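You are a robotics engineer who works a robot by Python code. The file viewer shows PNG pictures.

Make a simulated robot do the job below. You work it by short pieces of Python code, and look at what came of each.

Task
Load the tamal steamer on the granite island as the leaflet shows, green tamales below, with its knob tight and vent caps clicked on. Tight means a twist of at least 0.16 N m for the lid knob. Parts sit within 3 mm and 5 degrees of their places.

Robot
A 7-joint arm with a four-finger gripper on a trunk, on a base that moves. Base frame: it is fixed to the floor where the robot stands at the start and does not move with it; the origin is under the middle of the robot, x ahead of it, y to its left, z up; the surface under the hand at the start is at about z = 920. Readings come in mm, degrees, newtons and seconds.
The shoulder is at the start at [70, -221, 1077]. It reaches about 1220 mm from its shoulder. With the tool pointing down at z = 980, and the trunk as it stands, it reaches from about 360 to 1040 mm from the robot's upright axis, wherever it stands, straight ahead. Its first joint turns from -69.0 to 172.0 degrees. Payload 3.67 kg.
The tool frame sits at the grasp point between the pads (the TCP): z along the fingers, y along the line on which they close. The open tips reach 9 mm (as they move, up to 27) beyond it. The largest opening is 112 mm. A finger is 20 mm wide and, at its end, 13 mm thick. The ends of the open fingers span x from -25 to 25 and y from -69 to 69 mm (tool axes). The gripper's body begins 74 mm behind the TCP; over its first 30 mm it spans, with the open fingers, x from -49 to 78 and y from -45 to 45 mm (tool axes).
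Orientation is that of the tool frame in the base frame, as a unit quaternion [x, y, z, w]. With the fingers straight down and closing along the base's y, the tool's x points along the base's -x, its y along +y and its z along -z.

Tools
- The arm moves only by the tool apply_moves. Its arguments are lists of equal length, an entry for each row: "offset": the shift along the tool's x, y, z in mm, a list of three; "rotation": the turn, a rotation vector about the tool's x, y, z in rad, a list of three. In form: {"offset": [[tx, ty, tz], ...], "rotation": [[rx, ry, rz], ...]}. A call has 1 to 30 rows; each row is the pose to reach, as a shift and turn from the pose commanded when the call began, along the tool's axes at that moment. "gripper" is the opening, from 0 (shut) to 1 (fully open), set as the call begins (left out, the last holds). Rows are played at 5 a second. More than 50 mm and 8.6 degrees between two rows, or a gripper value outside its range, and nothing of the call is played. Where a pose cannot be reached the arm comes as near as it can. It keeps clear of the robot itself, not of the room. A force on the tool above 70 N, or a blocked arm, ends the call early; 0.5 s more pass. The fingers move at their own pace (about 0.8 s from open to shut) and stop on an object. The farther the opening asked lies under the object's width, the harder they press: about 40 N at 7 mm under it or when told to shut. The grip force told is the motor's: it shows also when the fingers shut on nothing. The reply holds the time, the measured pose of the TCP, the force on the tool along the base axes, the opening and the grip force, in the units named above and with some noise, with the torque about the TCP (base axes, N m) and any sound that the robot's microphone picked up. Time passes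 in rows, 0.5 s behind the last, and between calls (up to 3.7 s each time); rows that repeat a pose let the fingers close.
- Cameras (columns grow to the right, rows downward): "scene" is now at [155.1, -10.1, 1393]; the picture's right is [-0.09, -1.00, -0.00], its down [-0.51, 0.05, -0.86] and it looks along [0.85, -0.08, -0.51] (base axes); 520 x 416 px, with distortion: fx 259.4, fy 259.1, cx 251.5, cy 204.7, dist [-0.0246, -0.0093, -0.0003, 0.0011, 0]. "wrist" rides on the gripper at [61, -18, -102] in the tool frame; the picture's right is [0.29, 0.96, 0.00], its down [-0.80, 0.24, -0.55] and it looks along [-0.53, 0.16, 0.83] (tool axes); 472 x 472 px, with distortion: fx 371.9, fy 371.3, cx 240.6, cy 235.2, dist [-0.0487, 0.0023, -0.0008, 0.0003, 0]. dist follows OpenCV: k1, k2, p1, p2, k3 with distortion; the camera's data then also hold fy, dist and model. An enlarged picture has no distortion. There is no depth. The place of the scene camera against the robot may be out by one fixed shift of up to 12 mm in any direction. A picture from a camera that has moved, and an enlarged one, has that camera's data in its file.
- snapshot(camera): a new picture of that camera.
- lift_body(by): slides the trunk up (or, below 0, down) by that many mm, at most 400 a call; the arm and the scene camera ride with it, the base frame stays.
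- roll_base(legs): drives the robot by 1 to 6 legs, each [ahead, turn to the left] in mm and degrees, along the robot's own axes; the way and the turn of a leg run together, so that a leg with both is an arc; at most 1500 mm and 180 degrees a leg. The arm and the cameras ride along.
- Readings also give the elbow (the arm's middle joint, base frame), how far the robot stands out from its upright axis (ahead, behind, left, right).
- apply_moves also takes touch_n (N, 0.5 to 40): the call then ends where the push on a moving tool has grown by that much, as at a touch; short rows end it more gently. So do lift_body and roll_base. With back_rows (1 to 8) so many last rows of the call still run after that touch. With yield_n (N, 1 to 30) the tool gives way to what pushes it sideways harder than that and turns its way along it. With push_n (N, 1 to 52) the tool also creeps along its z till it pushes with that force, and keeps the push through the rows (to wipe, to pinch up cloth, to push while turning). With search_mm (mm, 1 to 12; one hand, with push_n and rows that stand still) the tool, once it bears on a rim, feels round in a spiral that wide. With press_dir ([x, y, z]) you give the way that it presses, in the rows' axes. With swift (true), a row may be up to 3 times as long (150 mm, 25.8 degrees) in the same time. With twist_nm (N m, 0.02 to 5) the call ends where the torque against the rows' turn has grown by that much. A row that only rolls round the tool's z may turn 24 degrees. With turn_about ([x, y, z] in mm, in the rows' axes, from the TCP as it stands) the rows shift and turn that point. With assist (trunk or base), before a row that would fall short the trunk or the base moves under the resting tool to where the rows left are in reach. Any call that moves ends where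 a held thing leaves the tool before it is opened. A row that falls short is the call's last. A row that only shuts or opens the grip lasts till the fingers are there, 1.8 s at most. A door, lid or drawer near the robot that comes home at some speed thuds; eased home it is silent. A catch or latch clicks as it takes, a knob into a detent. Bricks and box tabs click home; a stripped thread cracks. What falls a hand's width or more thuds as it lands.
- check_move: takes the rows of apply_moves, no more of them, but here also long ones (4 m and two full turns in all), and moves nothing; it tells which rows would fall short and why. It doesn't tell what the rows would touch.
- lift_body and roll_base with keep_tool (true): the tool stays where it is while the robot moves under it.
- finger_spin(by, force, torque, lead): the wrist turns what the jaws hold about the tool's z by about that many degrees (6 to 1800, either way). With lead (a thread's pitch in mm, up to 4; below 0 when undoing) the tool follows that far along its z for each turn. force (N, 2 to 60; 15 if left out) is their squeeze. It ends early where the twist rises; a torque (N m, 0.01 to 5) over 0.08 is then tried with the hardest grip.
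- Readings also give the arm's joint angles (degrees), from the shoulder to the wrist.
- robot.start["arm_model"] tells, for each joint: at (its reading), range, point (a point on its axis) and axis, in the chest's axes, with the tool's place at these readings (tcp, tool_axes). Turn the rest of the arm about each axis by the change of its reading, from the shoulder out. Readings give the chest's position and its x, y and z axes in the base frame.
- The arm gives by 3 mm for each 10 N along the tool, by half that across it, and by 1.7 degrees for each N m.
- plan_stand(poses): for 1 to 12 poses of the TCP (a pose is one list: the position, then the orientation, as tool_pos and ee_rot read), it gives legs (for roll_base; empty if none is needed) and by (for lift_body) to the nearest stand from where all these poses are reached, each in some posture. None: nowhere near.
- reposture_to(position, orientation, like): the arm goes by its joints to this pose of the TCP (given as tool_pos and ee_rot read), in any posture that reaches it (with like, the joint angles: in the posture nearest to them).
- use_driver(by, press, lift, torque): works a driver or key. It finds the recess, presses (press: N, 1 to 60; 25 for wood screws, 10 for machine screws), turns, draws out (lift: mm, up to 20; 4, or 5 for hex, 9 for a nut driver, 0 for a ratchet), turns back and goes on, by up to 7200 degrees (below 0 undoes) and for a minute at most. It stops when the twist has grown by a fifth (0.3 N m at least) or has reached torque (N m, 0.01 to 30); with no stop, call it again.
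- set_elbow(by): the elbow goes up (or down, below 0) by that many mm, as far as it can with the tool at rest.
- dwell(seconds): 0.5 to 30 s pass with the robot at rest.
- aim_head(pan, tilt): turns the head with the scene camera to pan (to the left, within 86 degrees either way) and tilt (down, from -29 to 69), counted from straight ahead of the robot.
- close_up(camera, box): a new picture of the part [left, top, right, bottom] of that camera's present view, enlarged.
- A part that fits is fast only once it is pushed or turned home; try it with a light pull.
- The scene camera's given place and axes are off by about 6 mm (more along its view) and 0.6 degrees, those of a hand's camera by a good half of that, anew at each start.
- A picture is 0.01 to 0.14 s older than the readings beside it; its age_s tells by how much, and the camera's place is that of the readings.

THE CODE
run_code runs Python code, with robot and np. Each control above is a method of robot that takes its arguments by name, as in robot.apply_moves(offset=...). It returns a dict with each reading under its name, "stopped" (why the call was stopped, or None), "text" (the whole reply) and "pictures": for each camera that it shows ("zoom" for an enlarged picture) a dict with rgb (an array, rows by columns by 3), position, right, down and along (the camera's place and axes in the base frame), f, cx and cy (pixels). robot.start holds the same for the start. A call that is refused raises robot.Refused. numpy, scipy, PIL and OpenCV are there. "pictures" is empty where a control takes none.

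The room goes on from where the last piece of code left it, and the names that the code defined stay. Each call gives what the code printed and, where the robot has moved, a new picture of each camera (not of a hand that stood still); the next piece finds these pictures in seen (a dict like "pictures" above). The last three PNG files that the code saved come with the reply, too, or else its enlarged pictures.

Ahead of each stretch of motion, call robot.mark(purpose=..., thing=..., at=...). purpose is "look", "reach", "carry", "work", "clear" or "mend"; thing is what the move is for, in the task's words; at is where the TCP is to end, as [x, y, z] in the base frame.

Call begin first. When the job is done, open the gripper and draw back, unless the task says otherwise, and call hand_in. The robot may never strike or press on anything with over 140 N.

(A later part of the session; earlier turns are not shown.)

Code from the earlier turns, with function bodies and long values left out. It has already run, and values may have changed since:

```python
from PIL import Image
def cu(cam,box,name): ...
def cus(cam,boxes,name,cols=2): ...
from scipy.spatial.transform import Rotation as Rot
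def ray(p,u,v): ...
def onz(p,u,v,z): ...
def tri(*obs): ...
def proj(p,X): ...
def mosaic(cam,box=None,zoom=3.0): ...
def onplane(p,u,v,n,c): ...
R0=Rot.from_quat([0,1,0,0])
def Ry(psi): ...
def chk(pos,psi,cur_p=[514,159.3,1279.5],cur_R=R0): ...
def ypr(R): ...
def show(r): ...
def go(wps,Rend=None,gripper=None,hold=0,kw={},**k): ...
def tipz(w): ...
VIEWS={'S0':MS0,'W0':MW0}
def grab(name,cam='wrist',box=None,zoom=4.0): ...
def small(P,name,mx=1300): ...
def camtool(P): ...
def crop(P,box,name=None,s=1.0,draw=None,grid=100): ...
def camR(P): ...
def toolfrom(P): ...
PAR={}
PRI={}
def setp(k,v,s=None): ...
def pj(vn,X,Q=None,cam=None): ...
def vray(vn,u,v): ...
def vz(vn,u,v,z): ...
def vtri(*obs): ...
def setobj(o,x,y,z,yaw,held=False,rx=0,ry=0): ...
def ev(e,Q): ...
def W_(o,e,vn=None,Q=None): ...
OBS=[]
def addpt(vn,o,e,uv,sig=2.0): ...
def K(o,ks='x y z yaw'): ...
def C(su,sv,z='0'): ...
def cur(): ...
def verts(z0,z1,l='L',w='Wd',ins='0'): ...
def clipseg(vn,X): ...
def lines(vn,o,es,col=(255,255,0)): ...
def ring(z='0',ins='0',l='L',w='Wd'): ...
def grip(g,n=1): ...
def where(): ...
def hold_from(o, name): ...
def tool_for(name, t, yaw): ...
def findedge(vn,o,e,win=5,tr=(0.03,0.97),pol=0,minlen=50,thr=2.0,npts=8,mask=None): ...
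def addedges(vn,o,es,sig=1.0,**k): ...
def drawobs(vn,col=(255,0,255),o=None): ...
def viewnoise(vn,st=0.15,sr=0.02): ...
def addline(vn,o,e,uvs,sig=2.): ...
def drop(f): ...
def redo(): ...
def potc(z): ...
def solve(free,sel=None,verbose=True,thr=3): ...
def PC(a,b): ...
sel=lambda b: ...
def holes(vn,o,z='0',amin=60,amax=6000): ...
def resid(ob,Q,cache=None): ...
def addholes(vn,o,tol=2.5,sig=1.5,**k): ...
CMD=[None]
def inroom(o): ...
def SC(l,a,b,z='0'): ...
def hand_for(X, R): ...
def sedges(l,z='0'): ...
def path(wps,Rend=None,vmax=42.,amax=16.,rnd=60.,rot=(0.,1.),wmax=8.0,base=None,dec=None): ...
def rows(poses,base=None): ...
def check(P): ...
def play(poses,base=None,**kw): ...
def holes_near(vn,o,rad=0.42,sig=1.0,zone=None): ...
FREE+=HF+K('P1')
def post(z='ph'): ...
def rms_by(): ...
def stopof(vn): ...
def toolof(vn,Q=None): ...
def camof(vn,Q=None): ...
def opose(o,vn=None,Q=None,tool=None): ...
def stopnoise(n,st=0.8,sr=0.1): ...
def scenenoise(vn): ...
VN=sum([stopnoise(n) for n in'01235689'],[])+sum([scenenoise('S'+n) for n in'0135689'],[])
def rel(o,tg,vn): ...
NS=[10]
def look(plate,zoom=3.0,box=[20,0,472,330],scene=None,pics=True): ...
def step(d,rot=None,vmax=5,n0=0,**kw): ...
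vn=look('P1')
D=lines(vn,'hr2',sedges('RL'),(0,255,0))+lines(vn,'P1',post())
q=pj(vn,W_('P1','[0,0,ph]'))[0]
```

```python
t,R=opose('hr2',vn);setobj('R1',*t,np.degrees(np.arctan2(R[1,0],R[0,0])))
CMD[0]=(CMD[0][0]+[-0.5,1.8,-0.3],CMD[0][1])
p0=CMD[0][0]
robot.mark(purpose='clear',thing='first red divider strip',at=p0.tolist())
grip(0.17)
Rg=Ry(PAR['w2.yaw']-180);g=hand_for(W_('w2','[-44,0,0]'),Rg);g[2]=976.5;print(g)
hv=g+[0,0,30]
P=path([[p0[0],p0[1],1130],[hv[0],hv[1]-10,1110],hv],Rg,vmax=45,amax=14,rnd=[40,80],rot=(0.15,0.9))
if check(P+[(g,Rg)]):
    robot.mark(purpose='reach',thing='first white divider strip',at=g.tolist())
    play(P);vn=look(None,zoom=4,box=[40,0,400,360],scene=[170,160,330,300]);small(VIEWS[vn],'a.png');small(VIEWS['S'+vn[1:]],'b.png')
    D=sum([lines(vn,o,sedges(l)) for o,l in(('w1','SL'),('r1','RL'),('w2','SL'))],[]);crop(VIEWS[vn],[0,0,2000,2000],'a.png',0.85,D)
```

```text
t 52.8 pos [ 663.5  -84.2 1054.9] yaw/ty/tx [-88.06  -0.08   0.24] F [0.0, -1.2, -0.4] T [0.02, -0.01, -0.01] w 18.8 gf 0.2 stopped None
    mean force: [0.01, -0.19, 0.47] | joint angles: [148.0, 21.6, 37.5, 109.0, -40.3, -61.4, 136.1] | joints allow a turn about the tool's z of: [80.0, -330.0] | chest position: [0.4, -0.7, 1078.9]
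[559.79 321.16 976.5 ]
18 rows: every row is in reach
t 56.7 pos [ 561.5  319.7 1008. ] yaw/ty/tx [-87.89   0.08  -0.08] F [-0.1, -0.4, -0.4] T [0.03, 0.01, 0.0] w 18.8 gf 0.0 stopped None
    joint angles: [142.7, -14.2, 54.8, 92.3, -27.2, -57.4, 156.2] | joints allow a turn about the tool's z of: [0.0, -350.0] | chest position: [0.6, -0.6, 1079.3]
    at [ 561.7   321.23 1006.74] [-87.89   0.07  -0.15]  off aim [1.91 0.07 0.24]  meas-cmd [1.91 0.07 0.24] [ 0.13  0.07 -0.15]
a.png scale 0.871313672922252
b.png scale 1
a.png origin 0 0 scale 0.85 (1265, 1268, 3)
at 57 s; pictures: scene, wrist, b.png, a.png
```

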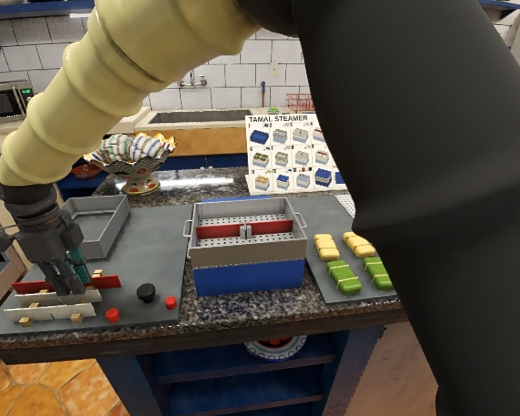

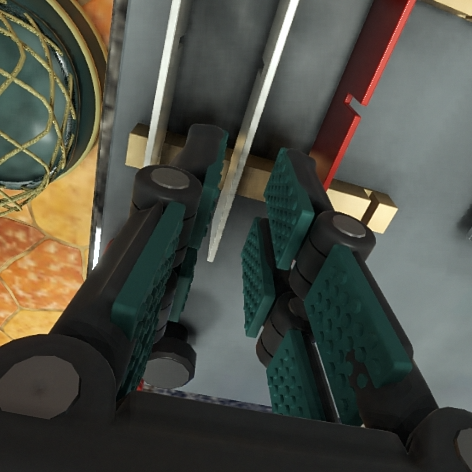

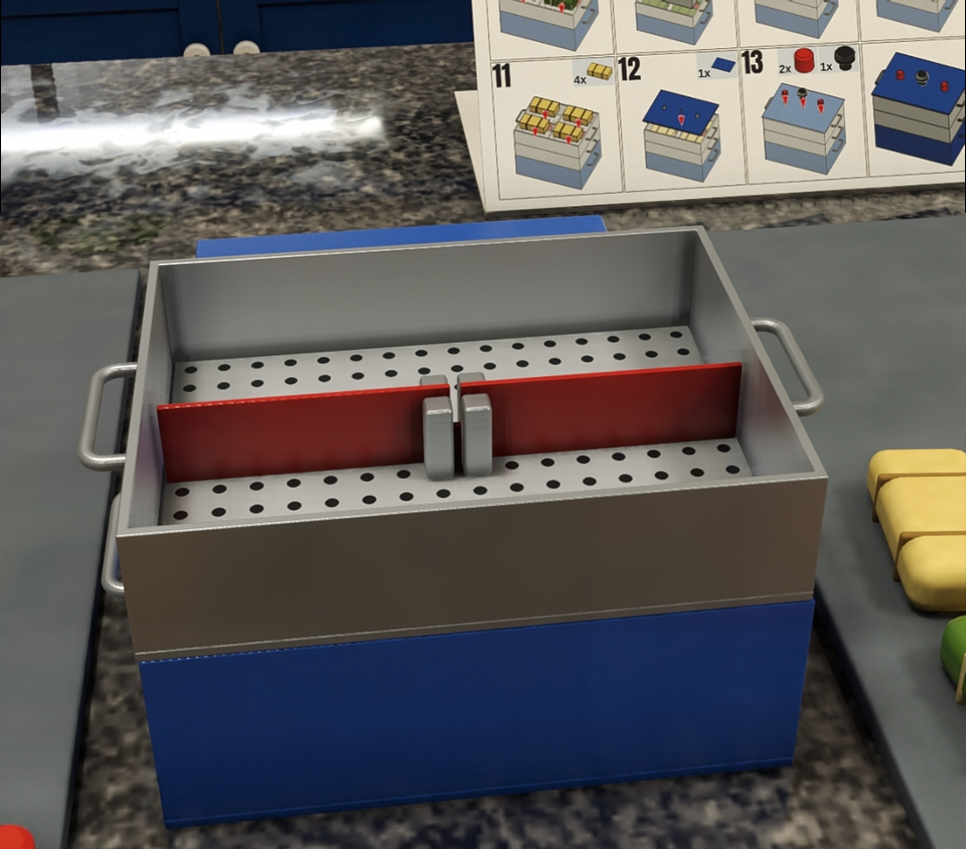

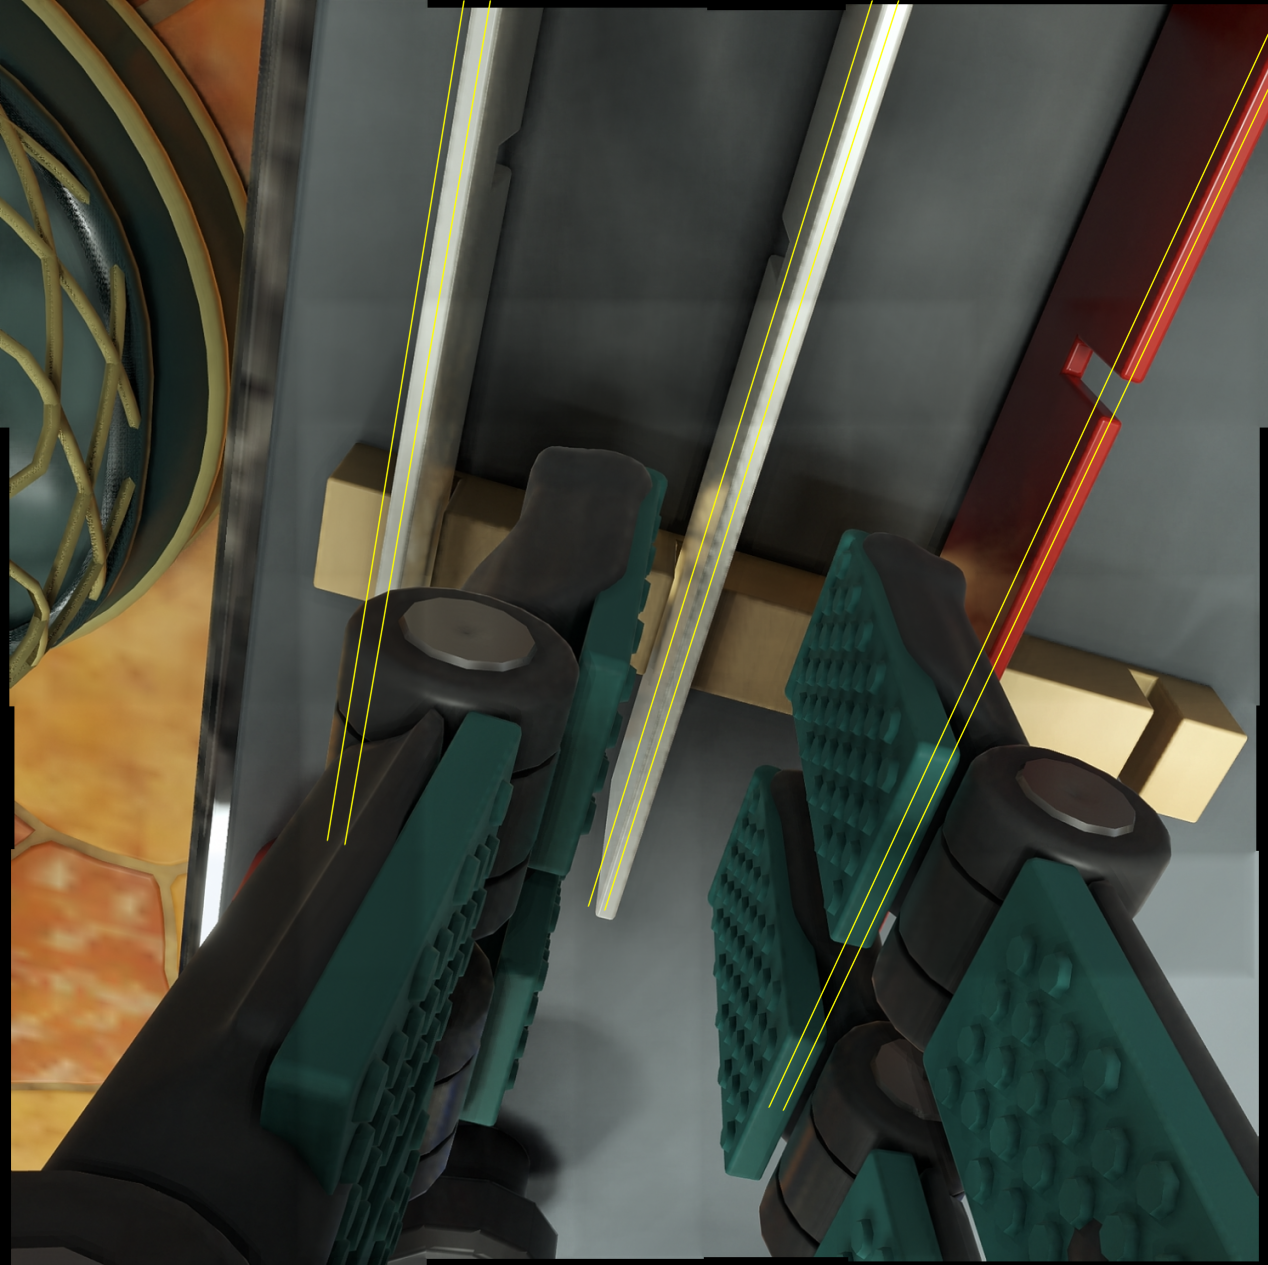

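```python
vn='W13';ks=[f'T13.d{i}' for i in range(6)]
for o,e,uv in [('w2','[-SL/2,0,0]',(604,917)),('r1','[nw/2,0,0]',(1133,378)),('r1','[-nw/2,0,0]',(1110,421))]:addpt(vn,o,e,np.array(uv)/0.85,2)
solve(ks,lambda b:b['vn']==vn)
addedges(vn,'w1',sedges('SL'),win=6,minlen=150,tr=(0.3,0.9));addedges(vn,'w2',sedges('SL'),win=6,minlen=150);addedges(vn,'r1',sedges('RL'),win=6,minlen=150,tr=(0.4,0.9))
solve(ks,lambda b:b['vn']==vn);VN+=ks
def true(vn):
    p,M,_=toolof(vn);R=Rot.from_matrix(M)*R0;print('true',p,ypr(R),'true-cmd',p-CMD[0][0],ypr(R)-ypr(CMD[0][1]));return p,R
pt,Rt=true(vn)
g=hand_for(W_('w2','[-43,0,0]'),Rg);g[2]=976.5
robot.mark(purpose='reach',thing='first white divider strip',at=g.tolist())
d=(g-pt);d[:2]=0.7*d[:2]+0.3*(g-CMD[0][0])[:2];print(d)
play(path([CMD[0][0]+d*[1,1,0.5],CMD[0][0]+d],Rg,vmax=10,amax=6,rnd=5))
r=grip(0.0)
setobj('hw2',-43,1.0,-8,179.9,True)
if 1.5<r['width']<6:
    pT,RT=tool_for('hw2',[PAR['P1.x'],PAR['P1.y'],PAR['TA.z']+8+36],PAR['P1.yaw']+90);print(pT,ypr(RT))
    p0=CMD[0][0]
    P=path([[p0[0],p0[1],1135],[pT[0],pT[1],1135],pT],RT,vmax=42,amax=9,rnd=[80,25],rot=(0.14,0.93),wmax=8.4)
    if check(P):
        robot.mark(purpose='carry',thing='first white divider strip',at=[pT[0],pT[1],1053])
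        play(P)
        vn=look('P1',zoom=4,box=[0,0,472,400],scene=[170,160,330,300]);small(VIEWS[vn],'a.png');small(VIEWS['S'+vn[1:]],'b.png');true(vn)
```

```text
n 3 rms 1.58

n 9 rms 2.02
   big W13 r1 p [-nw/2,0,0] [ 3.33 -0.36]
true [ 560.45  321.95 1005.89] [-88.01   0.03  -0.15] true-cmd [ 0.65  0.79 -0.61] [ 0.02  0.03 -0.15]
[ -0.49   0.45 -29.39]
t 58.1 pos [560.5 321.1 978.4] yaw/ty/tx [-87.89   0.08  -0.08] F [-0.8, -0.8, 0.4] T [-0.02, -0.01, 0.01] w 18.8 gf 0.0 stopped None
    joint angles: [140.1, -14.4, 54.9, 93.1, -30.3, -55.7, 158.6] | joints allow a turn about the tool's z of: [0.0, -350.0] | chest position: [0.4, -0.4, 1079.4]
    at [559.64 321.82 978.55] [-88.06  -0.04  -0.13]  off aim [0.33 0.21 1.44]  meas-cmd [0.33 0.21 1.44] [-0.03 -0.04 -0.13]
t 58.6 pos [560.8 321.  978.1] yaw/ty/tx [-87.89   0.08  -0.08] F [0.0, 0.6, -0.1] T [0.0, 0.03, 0.03] w 2.5 gf 36.1 stopped None
    mean force: [-0.02, -0.25, 0.18] | joint angles: [140.1, -14.4, 54.9, 93.1, -30.3, -55.7, 158.6] | joints allow a turn about the tool's z of: [0.0, -350.0] | chest position: [0.4, -0.3, 1079.4]
[ 705.56  -36.76 1110.58] [ 2.08  0.   -0.  ]
22 rows: every row is in reach
t 63.3 pos [ 706.3  -38.2 1112. ] yaw/ty/tx [ 1.95  0.11 -0.12] F [0.1, 0.6, -0.7] T [0.02, -0.05, -0.02] w 2.5 gf 36.4 stopped None
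    joint angles: [130.5, 28.0, 64.9, 98.4, -55.6, -82.7, 58.2] | joints allow a turn about the tool's z of: [160.0, -240.0] | chest position: [0.3, -0.6, 1079.0]
    at [ 704.96  -36.53 1109.99] [ 1.93  0.05 -0.15]  off aim [-0.61  0.24 -0.59]  meas-cmd [-0.61  0.24 -0.59] [-0.15  0.05 -0.15]
W14 P1 holes 43
W14 P1 holes 43
W14 hand correction [-0.14 -1.02  0.95 -0.04  0.   -0.09] rms 0.51
a.png scale 0.6612410986775178
b.png scale 1
true [ 704.82  -37.54 1110.94] [ 1.84  0.05 -0.19] true-cmd [-0.74 -0.78  0.36] [-0.24  0.05 -0.19]
at 63 s; pictures: scene, wrist, a.png, b.png
```

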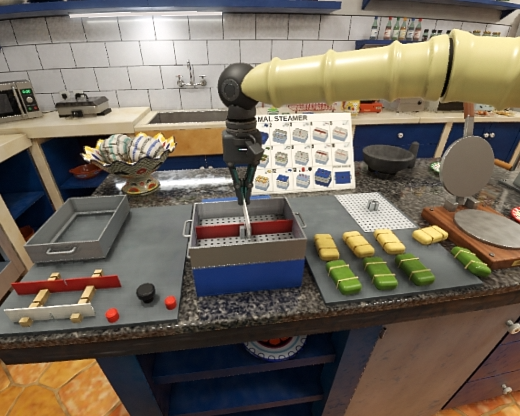

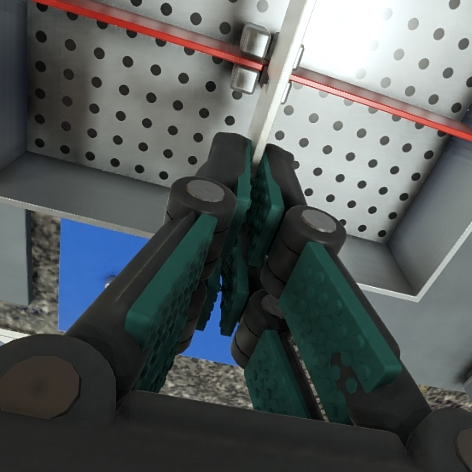

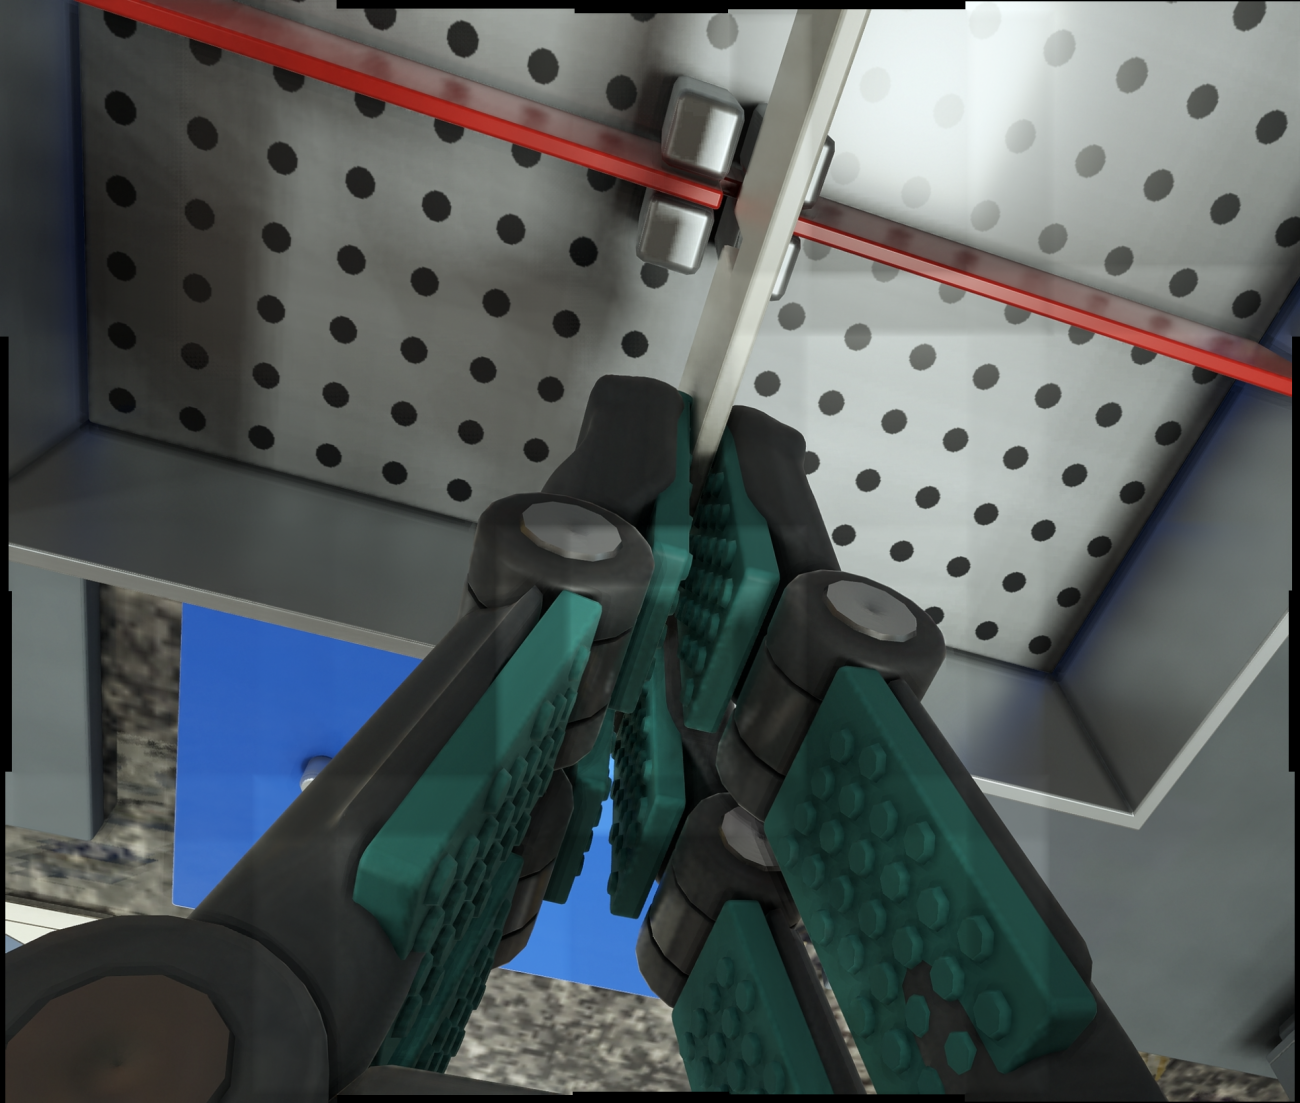

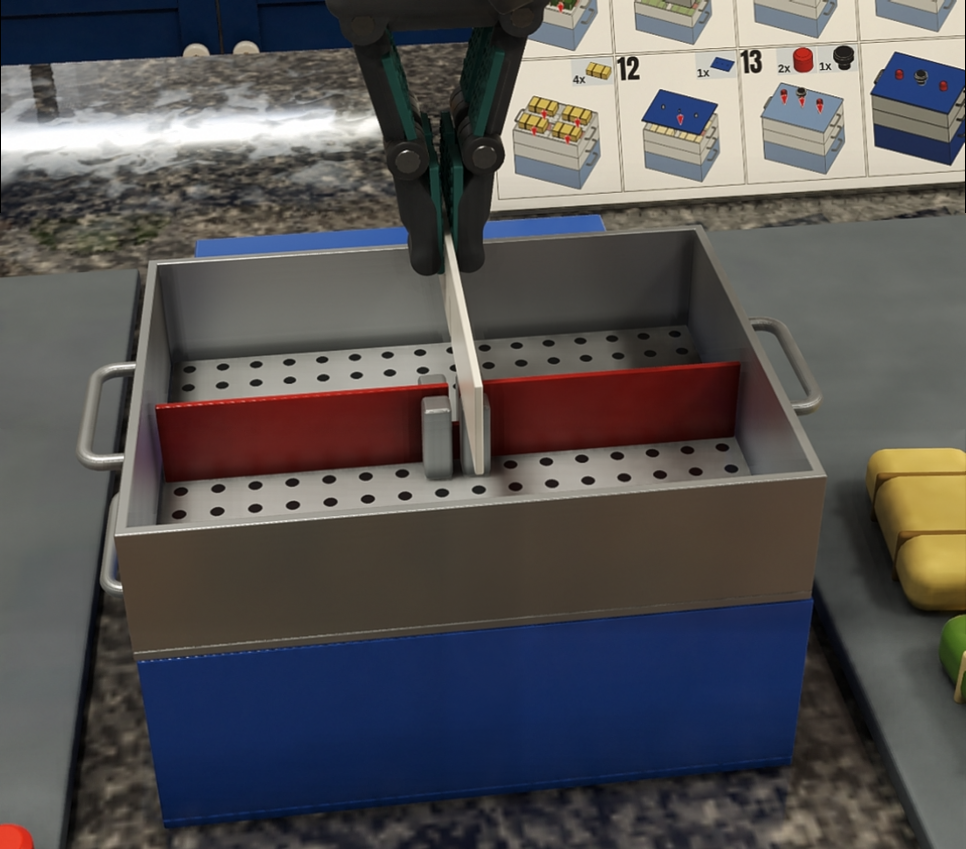

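```python
vn='W14';sn='S14'
D=lines(vn,'hw2',sedges('SL')+sedges('SL','-sh')+['[[nw/2,st/2,-sh],[nw/2,st/2,-sh/2]]','[[-nw/2,st/2,-sh],[-nw/2,st/2,-sh/2]]'],(0,255,0))+lines(vn,'R1',sedges('RL')+['[[nw/2,-5,0],[nw/2,5,0]]','[[-nw/2,-5,0],[-nw/2,5,0]]'])
a=crop(VIEWS[vn],[1020,200,1240,480],None,3);b=crop(VIEWS[vn],[1020,200,1240,480],None,3,D)
Image.fromarray(np.hstack([a,b])).save('a.png')
D=lines(sn,'hw2',sedges('SL')+sedges('SL','-sh'),(0,255,0))
a=crop(VIEWS[sn],[400,220,520,490],None,4);b=crop(VIEWS[sn],[400,220,520,490],None,4,D)
Image.fromarray(np.hstack([a,b])).save('b.png')
```

```text
at 63 s; pictures: a.png, b.png
```

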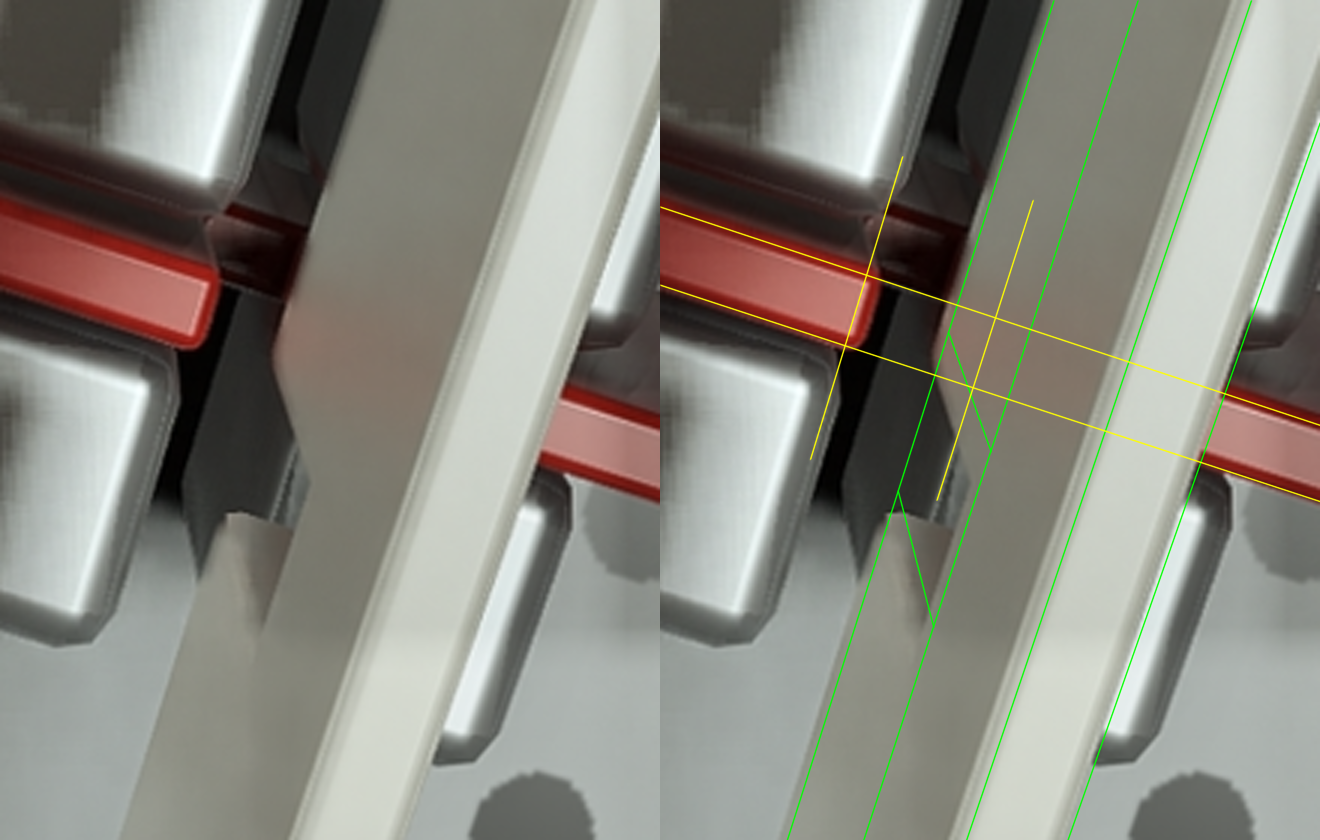

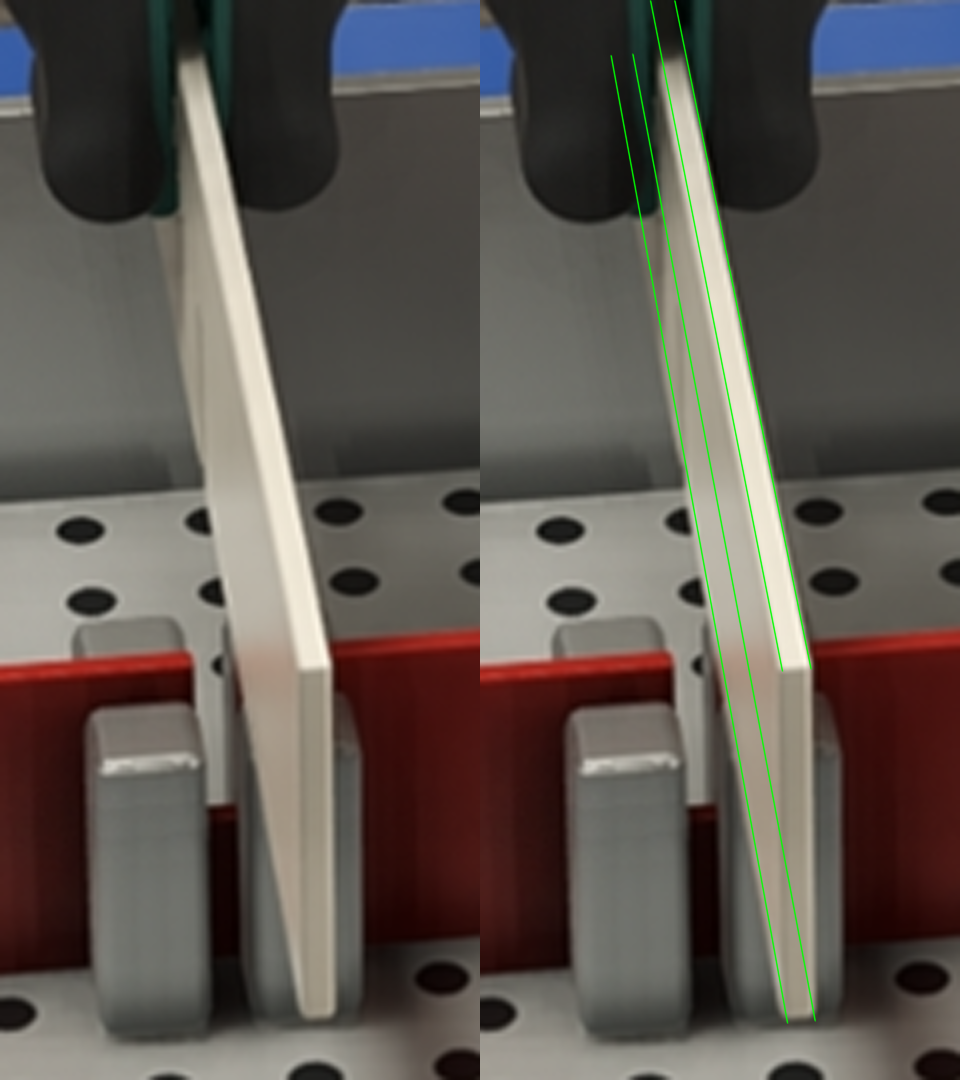

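```python
def cp(uv,o,s):return ((uv[0]+.5)/s-.5+o[0],(uv[1]+.5)/s-.5+o[1])
o='hw2';PAR['st']=2.6;FREE=[k for k in FREE if k!='st']
addpt(vn,o,'[nw/2,st/2,-sh]',cp((273,358),(1020,200),3),1.5);addpt(vn,o,'[-nw/2,st/2,-sh]',cp((227,513),(1020,200),3),1.5)
addpt(sn,o,'[SL/2,0,0]',cp((315,668),(400,220),4),1);addpt(sn,o,'[SL/2,0,-sh]',cp((318,1019),(400,220),4),1)
addedges(vn,o,[sedges('SL','-sh')[0],sedges('SL')[1]],win=6,minlen=150,tr=(0.4,0.8))
addedges(sn,o,[sedges('SL','-sh')[0],sedges('SL')[1]],win=3,minlen=60,tr=(0.45,0.97))
holes_near(sn,'P1');addedges(sn,'TA',[ring()[3],ring('0','tw')[3]]+verts('0','-Ht')[::3],win=3,minlen=80)
addedges(vn,'R1',[sedges('RL')[1]],win=6,minlen=150);addedges(sn,'R1',[sedges('RL')[1],sedges('RL','-sh')[0]],win=3,minlen=150)
addpt(vn,'R1','[-nw/2,0,0]',cp((212,310),(1020,200),3),1.5)
addpt(sn,'R1','[nw/2,0,0]',cp((190,658),(400,220),4),1)
addpt(sn,'R1','[RL/2,0,0]',(156,406),1);addpt(sn,'R1','[-RL/2,0,0]',(740,363),1)
PRI[o+'.rx']=(0,0.7);PRI[o+'.ry']=(0,0.2);PRI[o+'.z']=(-8,1)
solve(K(o,'x y z yaw rx ry')+K('R1')+[f'T14.d{i}' for i in range(6)]+[f'S14.d{i}' for i in range(6)],lambda b:b['vn'] in(vn,sn))
rel('R1','P1',vn);d,e=rel(o,'P1',vn)
```

```text
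S14 P1 holes 32
hw2.x=-42.12±0.19  hw2.y=0.92±0.08  hw2.z=-8.78±0.43  hw2.yaw=179.97±0.09  hw2.rx=0.06±0.07  hw2.ry=-0.02±0.18  R1.x=662.54±0.08  R1.y=-37.35±0.15  R1.z=1045.82±0.16  R1.yaw=91.93±0.04
n 20 rms 0.84
R1 minus P1 [-0.02 -0.02 36.05] [-0.05  0.   -0.  ]
hw2 minus P1 [ 0.12 -0.7  92.43] [89.84  0.03 -0.12]
at 63 s; pictures: none, as the robot has not moved
```

```python
step([-0.1,0.7,-18],rot=[0.15,0,0.1],n0=1,vmax=4.6,touch_n=3)
vn=look('P1');d,e=rel('hw2','P1',vn);true(vn)
if abs(d[0])<0.8 and abs(d[1])<0.7:
    step([-d[0],-d[1],-(d[2]-36)-1.8],n0=1,vmax=4,touch_n=3)
    vn=look('P1');d,e=rel('hw2','P1',vn);true(vn)
D=lines(vn,'hw2',sedges('SL'),(0,255,0))+lines(vn,'P1',post())
q=pj(vn,W_('P1','[0,0,ph]'))[0];crop(VIEWS[vn],[q[0]-220,q[1]-200,q[0]+220,q[1]+250],'a.png',2.4,D)
```

```text
t 64.5 pos [ 704.1  -36.5 1093.1] yaw/ty/tx [ 2.52  0.11 -0.  ] F [-0.5, 0.9, -0.1] T [0.01, -0.02, -0.01] w 2.5 gf 36.4 stopped None
    joint angles: [129.3, 28.3, 64.9, 99.5, -56.9, -81.7, 58.5] | joints allow a turn about the tool's z of: [170.0, -240.0] | chest position: [-0.8, -0.3, 1079.7]
    at [ 704.79  -36.3  1094.08] [ 2.48  0.09 -0.06]  off aim [-0.67 -0.23  1.51]  meas-cmd [-0.67 -0.23  1.51] [ 0.25  0.09 -0.16]
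W15 P1 holes 41
W15 P1 holes 41
W15 hand correction [-0.15 -1.35 -1.14 -0.02 -0.01 -0.14] rms 0.41
hw2 minus P1 [-0.05 -1.13 74.46] [90.32  0.07 -0.03]
true [ 704.64  -37.64 1092.94] [ 2.33  0.08 -0.09] true-cmd [-0.82 -1.58  0.36] [ 0.1   0.08 -0.19]
a.png origin 556 52 scale 2.4 (1080, 1056, 3)
at 65 s; pictures: scene, wrist, a.png
```

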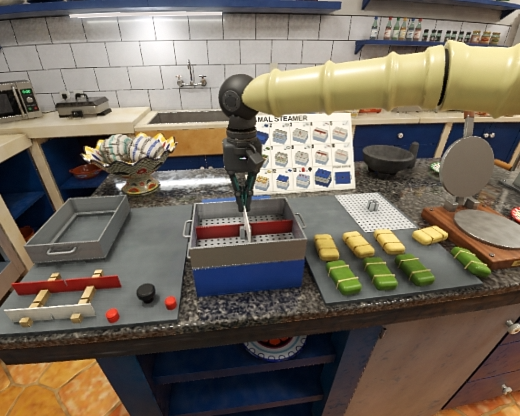

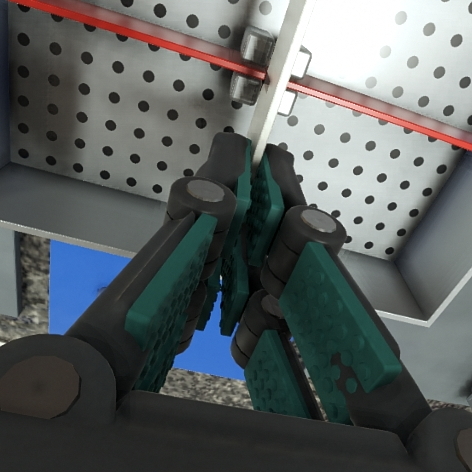

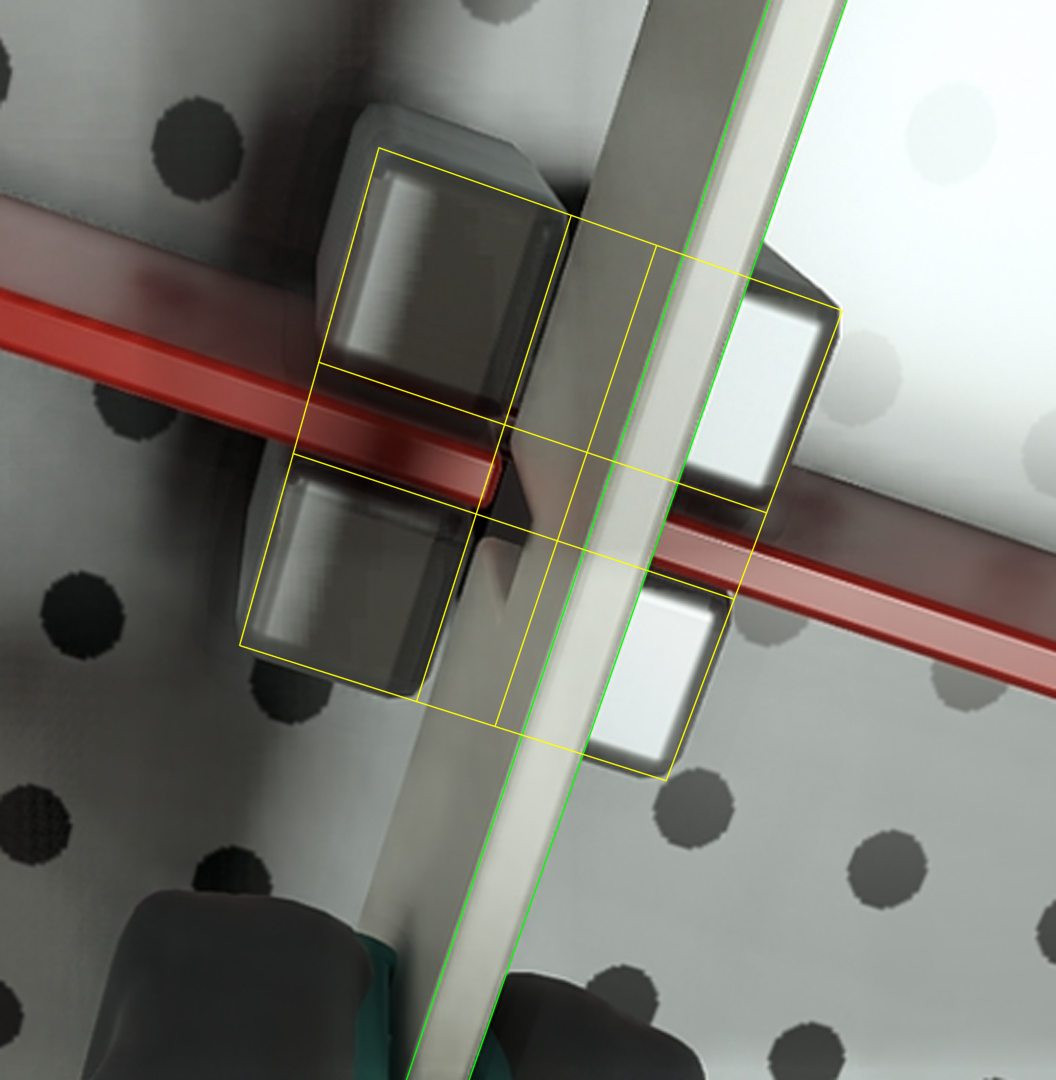

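```python
step([0,1.15,-(d[2]-36)-1.8],n0=1,vmax=3.7,touch_n=3)
vn=look('P1');d,e=rel('hw2','P1',vn);true(vn)
D=lines(vn,'hw2',sedges('SL'),(0,255,0))+lines(vn,'P1',post())
q=pj(vn,W_('P1','[0,0,ph]'))[0];crop(VIEWS[vn],[q[0]-220,q[1]-200,q[0]+220,q[1]+250],'a.png',2.4,D)
```

```text
t 67.5 pos [ 706.8  -35.3 1056.3] yaw/ty/tx [ 2.52  0.   -0.  ] F [-1.0, -0.6, 1.5] T [-0.01, -0.1, 0.02] w 2.5 gf 36.0 stopped stopped in row 11: the force on the tool changed by as much as was asked; the commanded pose now lies on the row's line, as far along as the tool got
    joint angles: [127.7, 28.2, 63.3, 101.1, -58.7, -78.6, 59.4] | joints allow a turn about the tool's z of: [160.0, -240.0] | chest position: [0.3, -0.9, 1077.3] | stopped in row 11: the force on the tool changed by as much as was asked; the commanded pose now lies on the row's line, as far along as the tool got
    at [ 704.68  -35.48 1054.43] [ 2.42 -0.06 -0.08]  off aim [-0.78 -0.57  2.11]  meas-cmd [-0.78 -0.57  0.  ] [ 0.19 -0.06 -0.18]
W16 P1 holes 32
W16 P1 holes 32
W16 hand correction [ 0.96 -0.97  0.4  -0.    0.   -0.12] rms 0.54
hw2 minus P1 [ 0.97  0.09 36.25] [90.29 -0.07 -0.01]
true [ 705.64  -36.45 1054.84] [ 2.3  -0.06 -0.08] true-cmd [ 0.18 -1.54  0.4 ] [ 0.07 -0.06 -0.18]
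a.png origin 574 113 scale 2.4 (1080, 1056, 3)
at 67 s; pictures: scene, wrist, a.png
```

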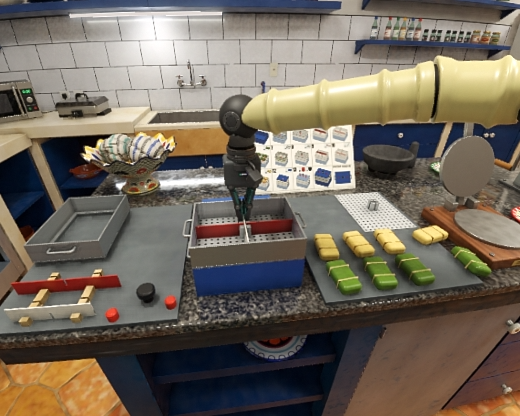

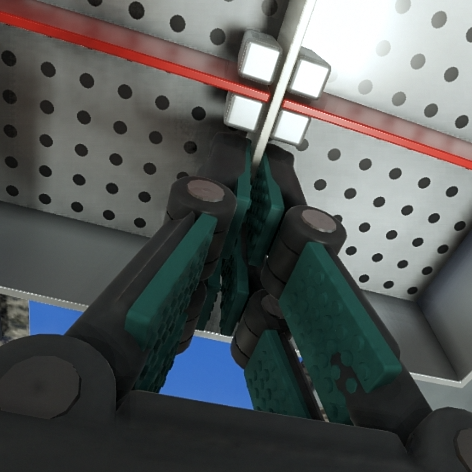

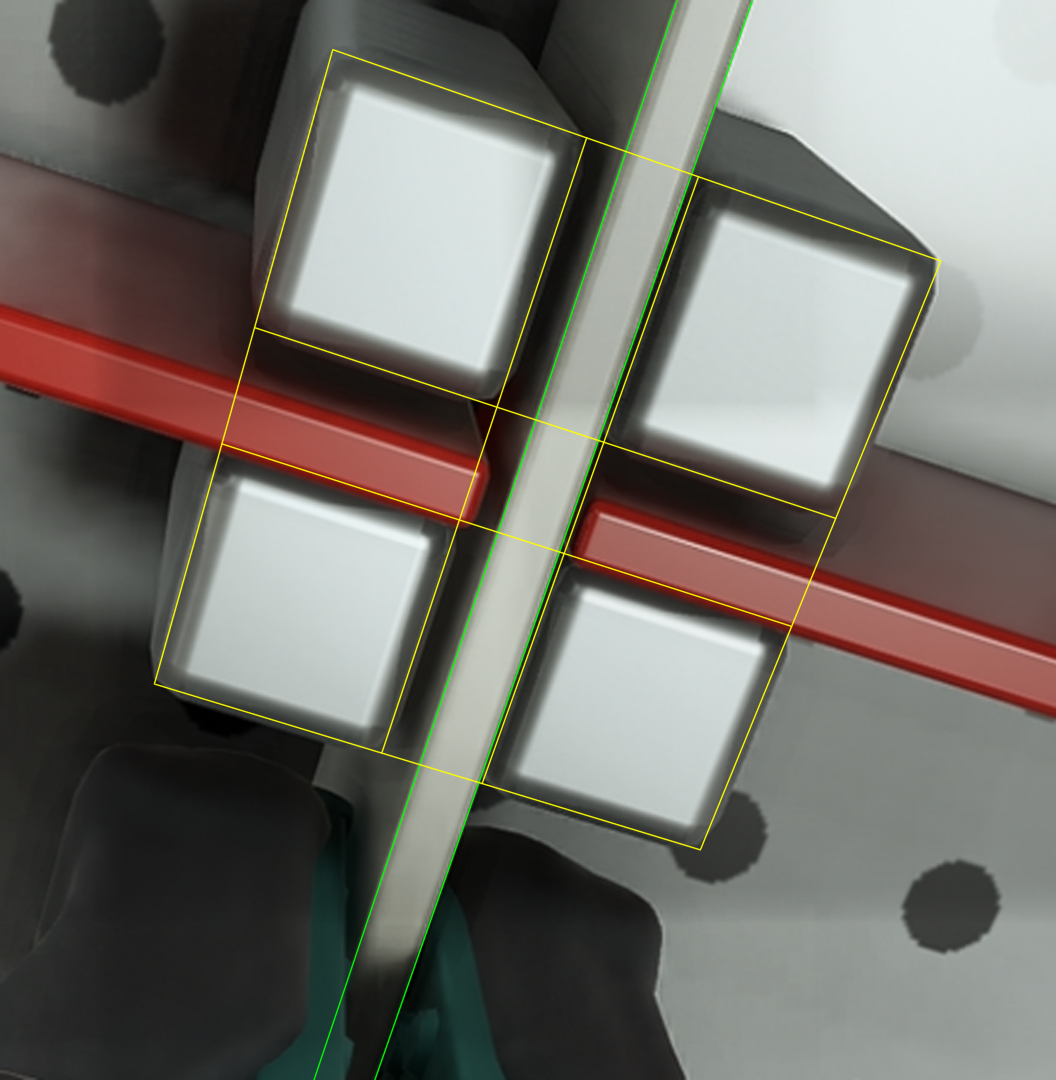

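```python
SL6=mosaic('scene',[240,135,326,200],6.0);print(SL6['rgb'].shape)
crop(SL6,[50,50,210,220],'a.png',6);crop(SL6,[60,200,220,360],'b.png',6)
grab('S16','scene',[296,190,500,312],6.0);scenenoise('S16');small(VIEWS['S16'],'c.png',1500)
```

```text
(419, 523, 3)
a.png origin 50 50 scale 6 (1020, 960, 3)
b.png origin 60 200 scale 6 (960, 960, 3)
c.png scale 1
at 67 s; pictures: a.png, b.png, c.png
```

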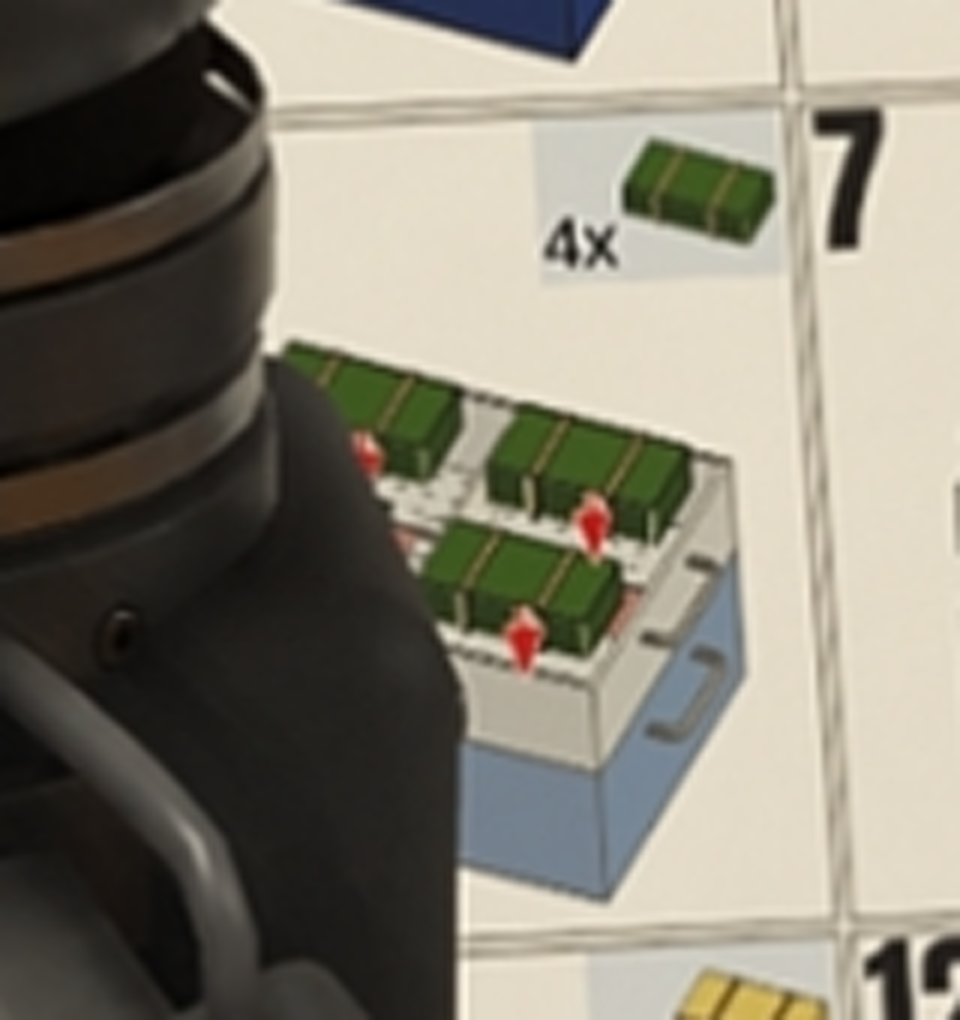

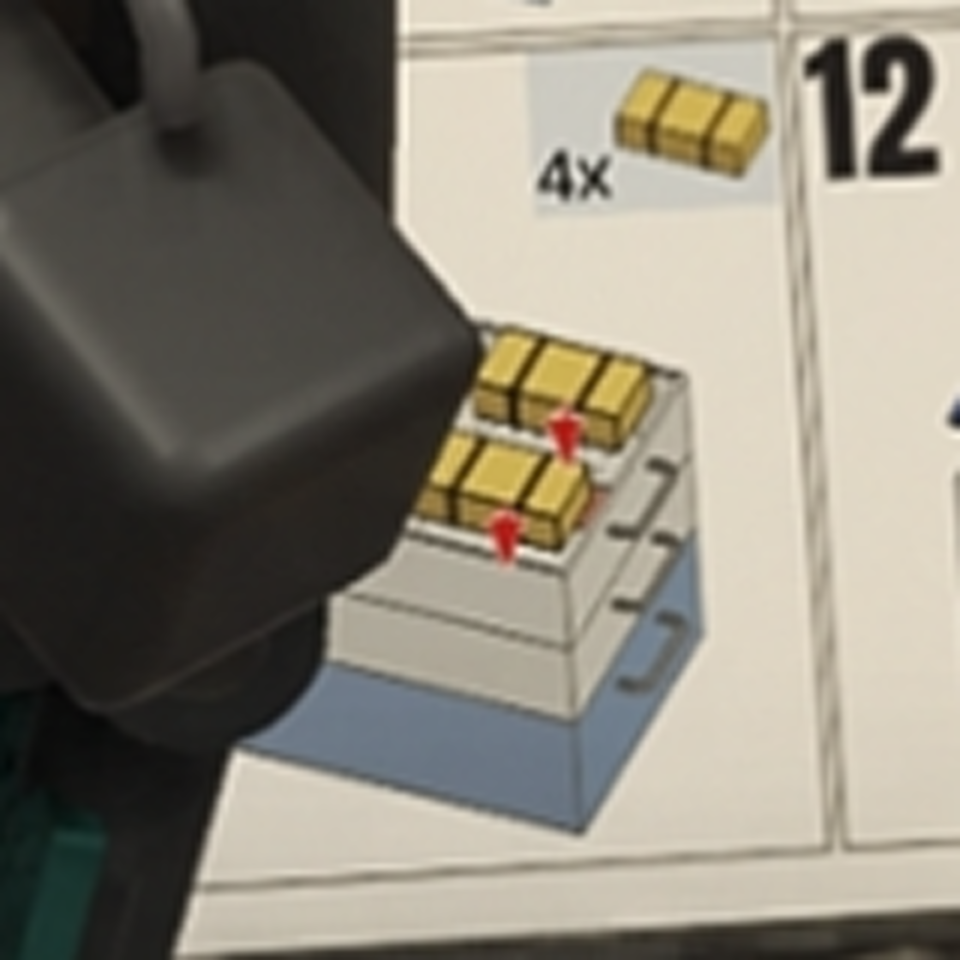

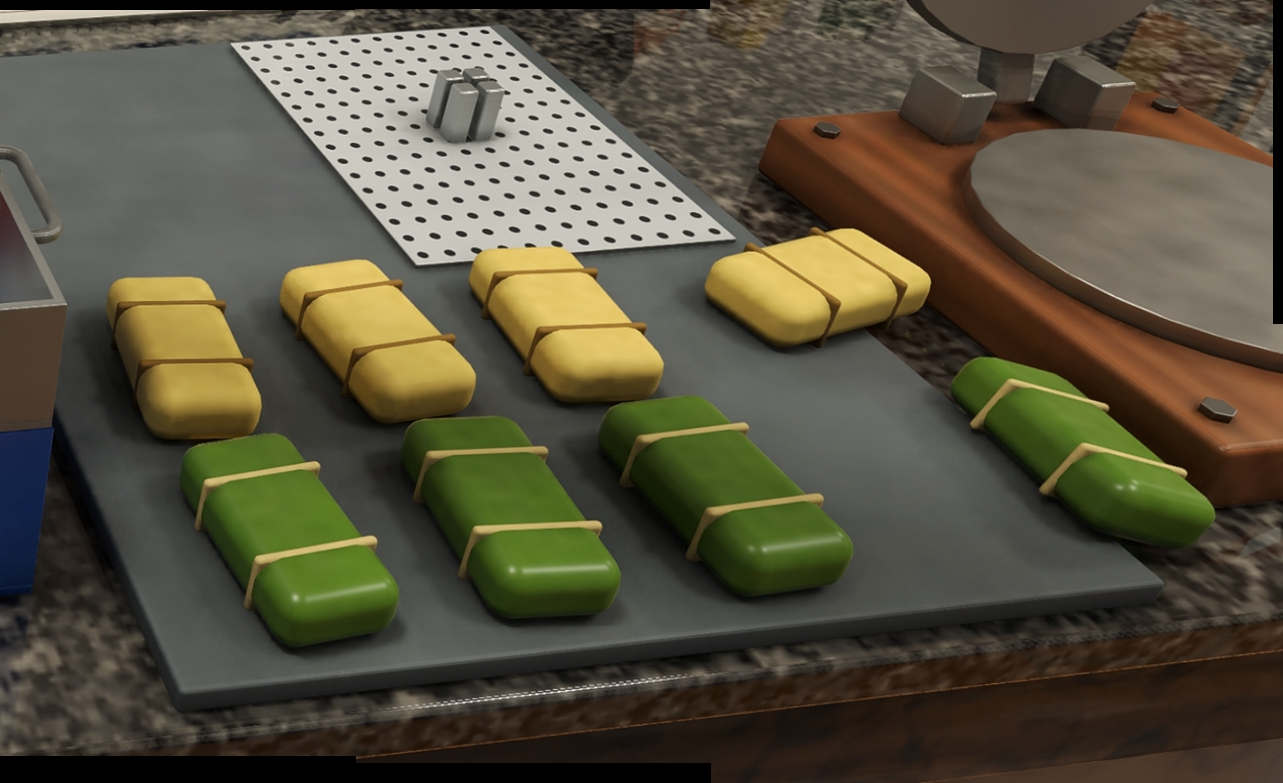

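```python
crop(VIEWS['S1'],[768,55,868,150],'a.png',11)
crop(VIEWS['S8'],[505,85,610,195],'b.png',10)
```

```text
a.png origin 768 55 scale 11 (1045, 1100, 3)
b.png origin 505 85 scale 10 (1100, 1050, 3)
at 67 s; pictures: a.png, b.png
```

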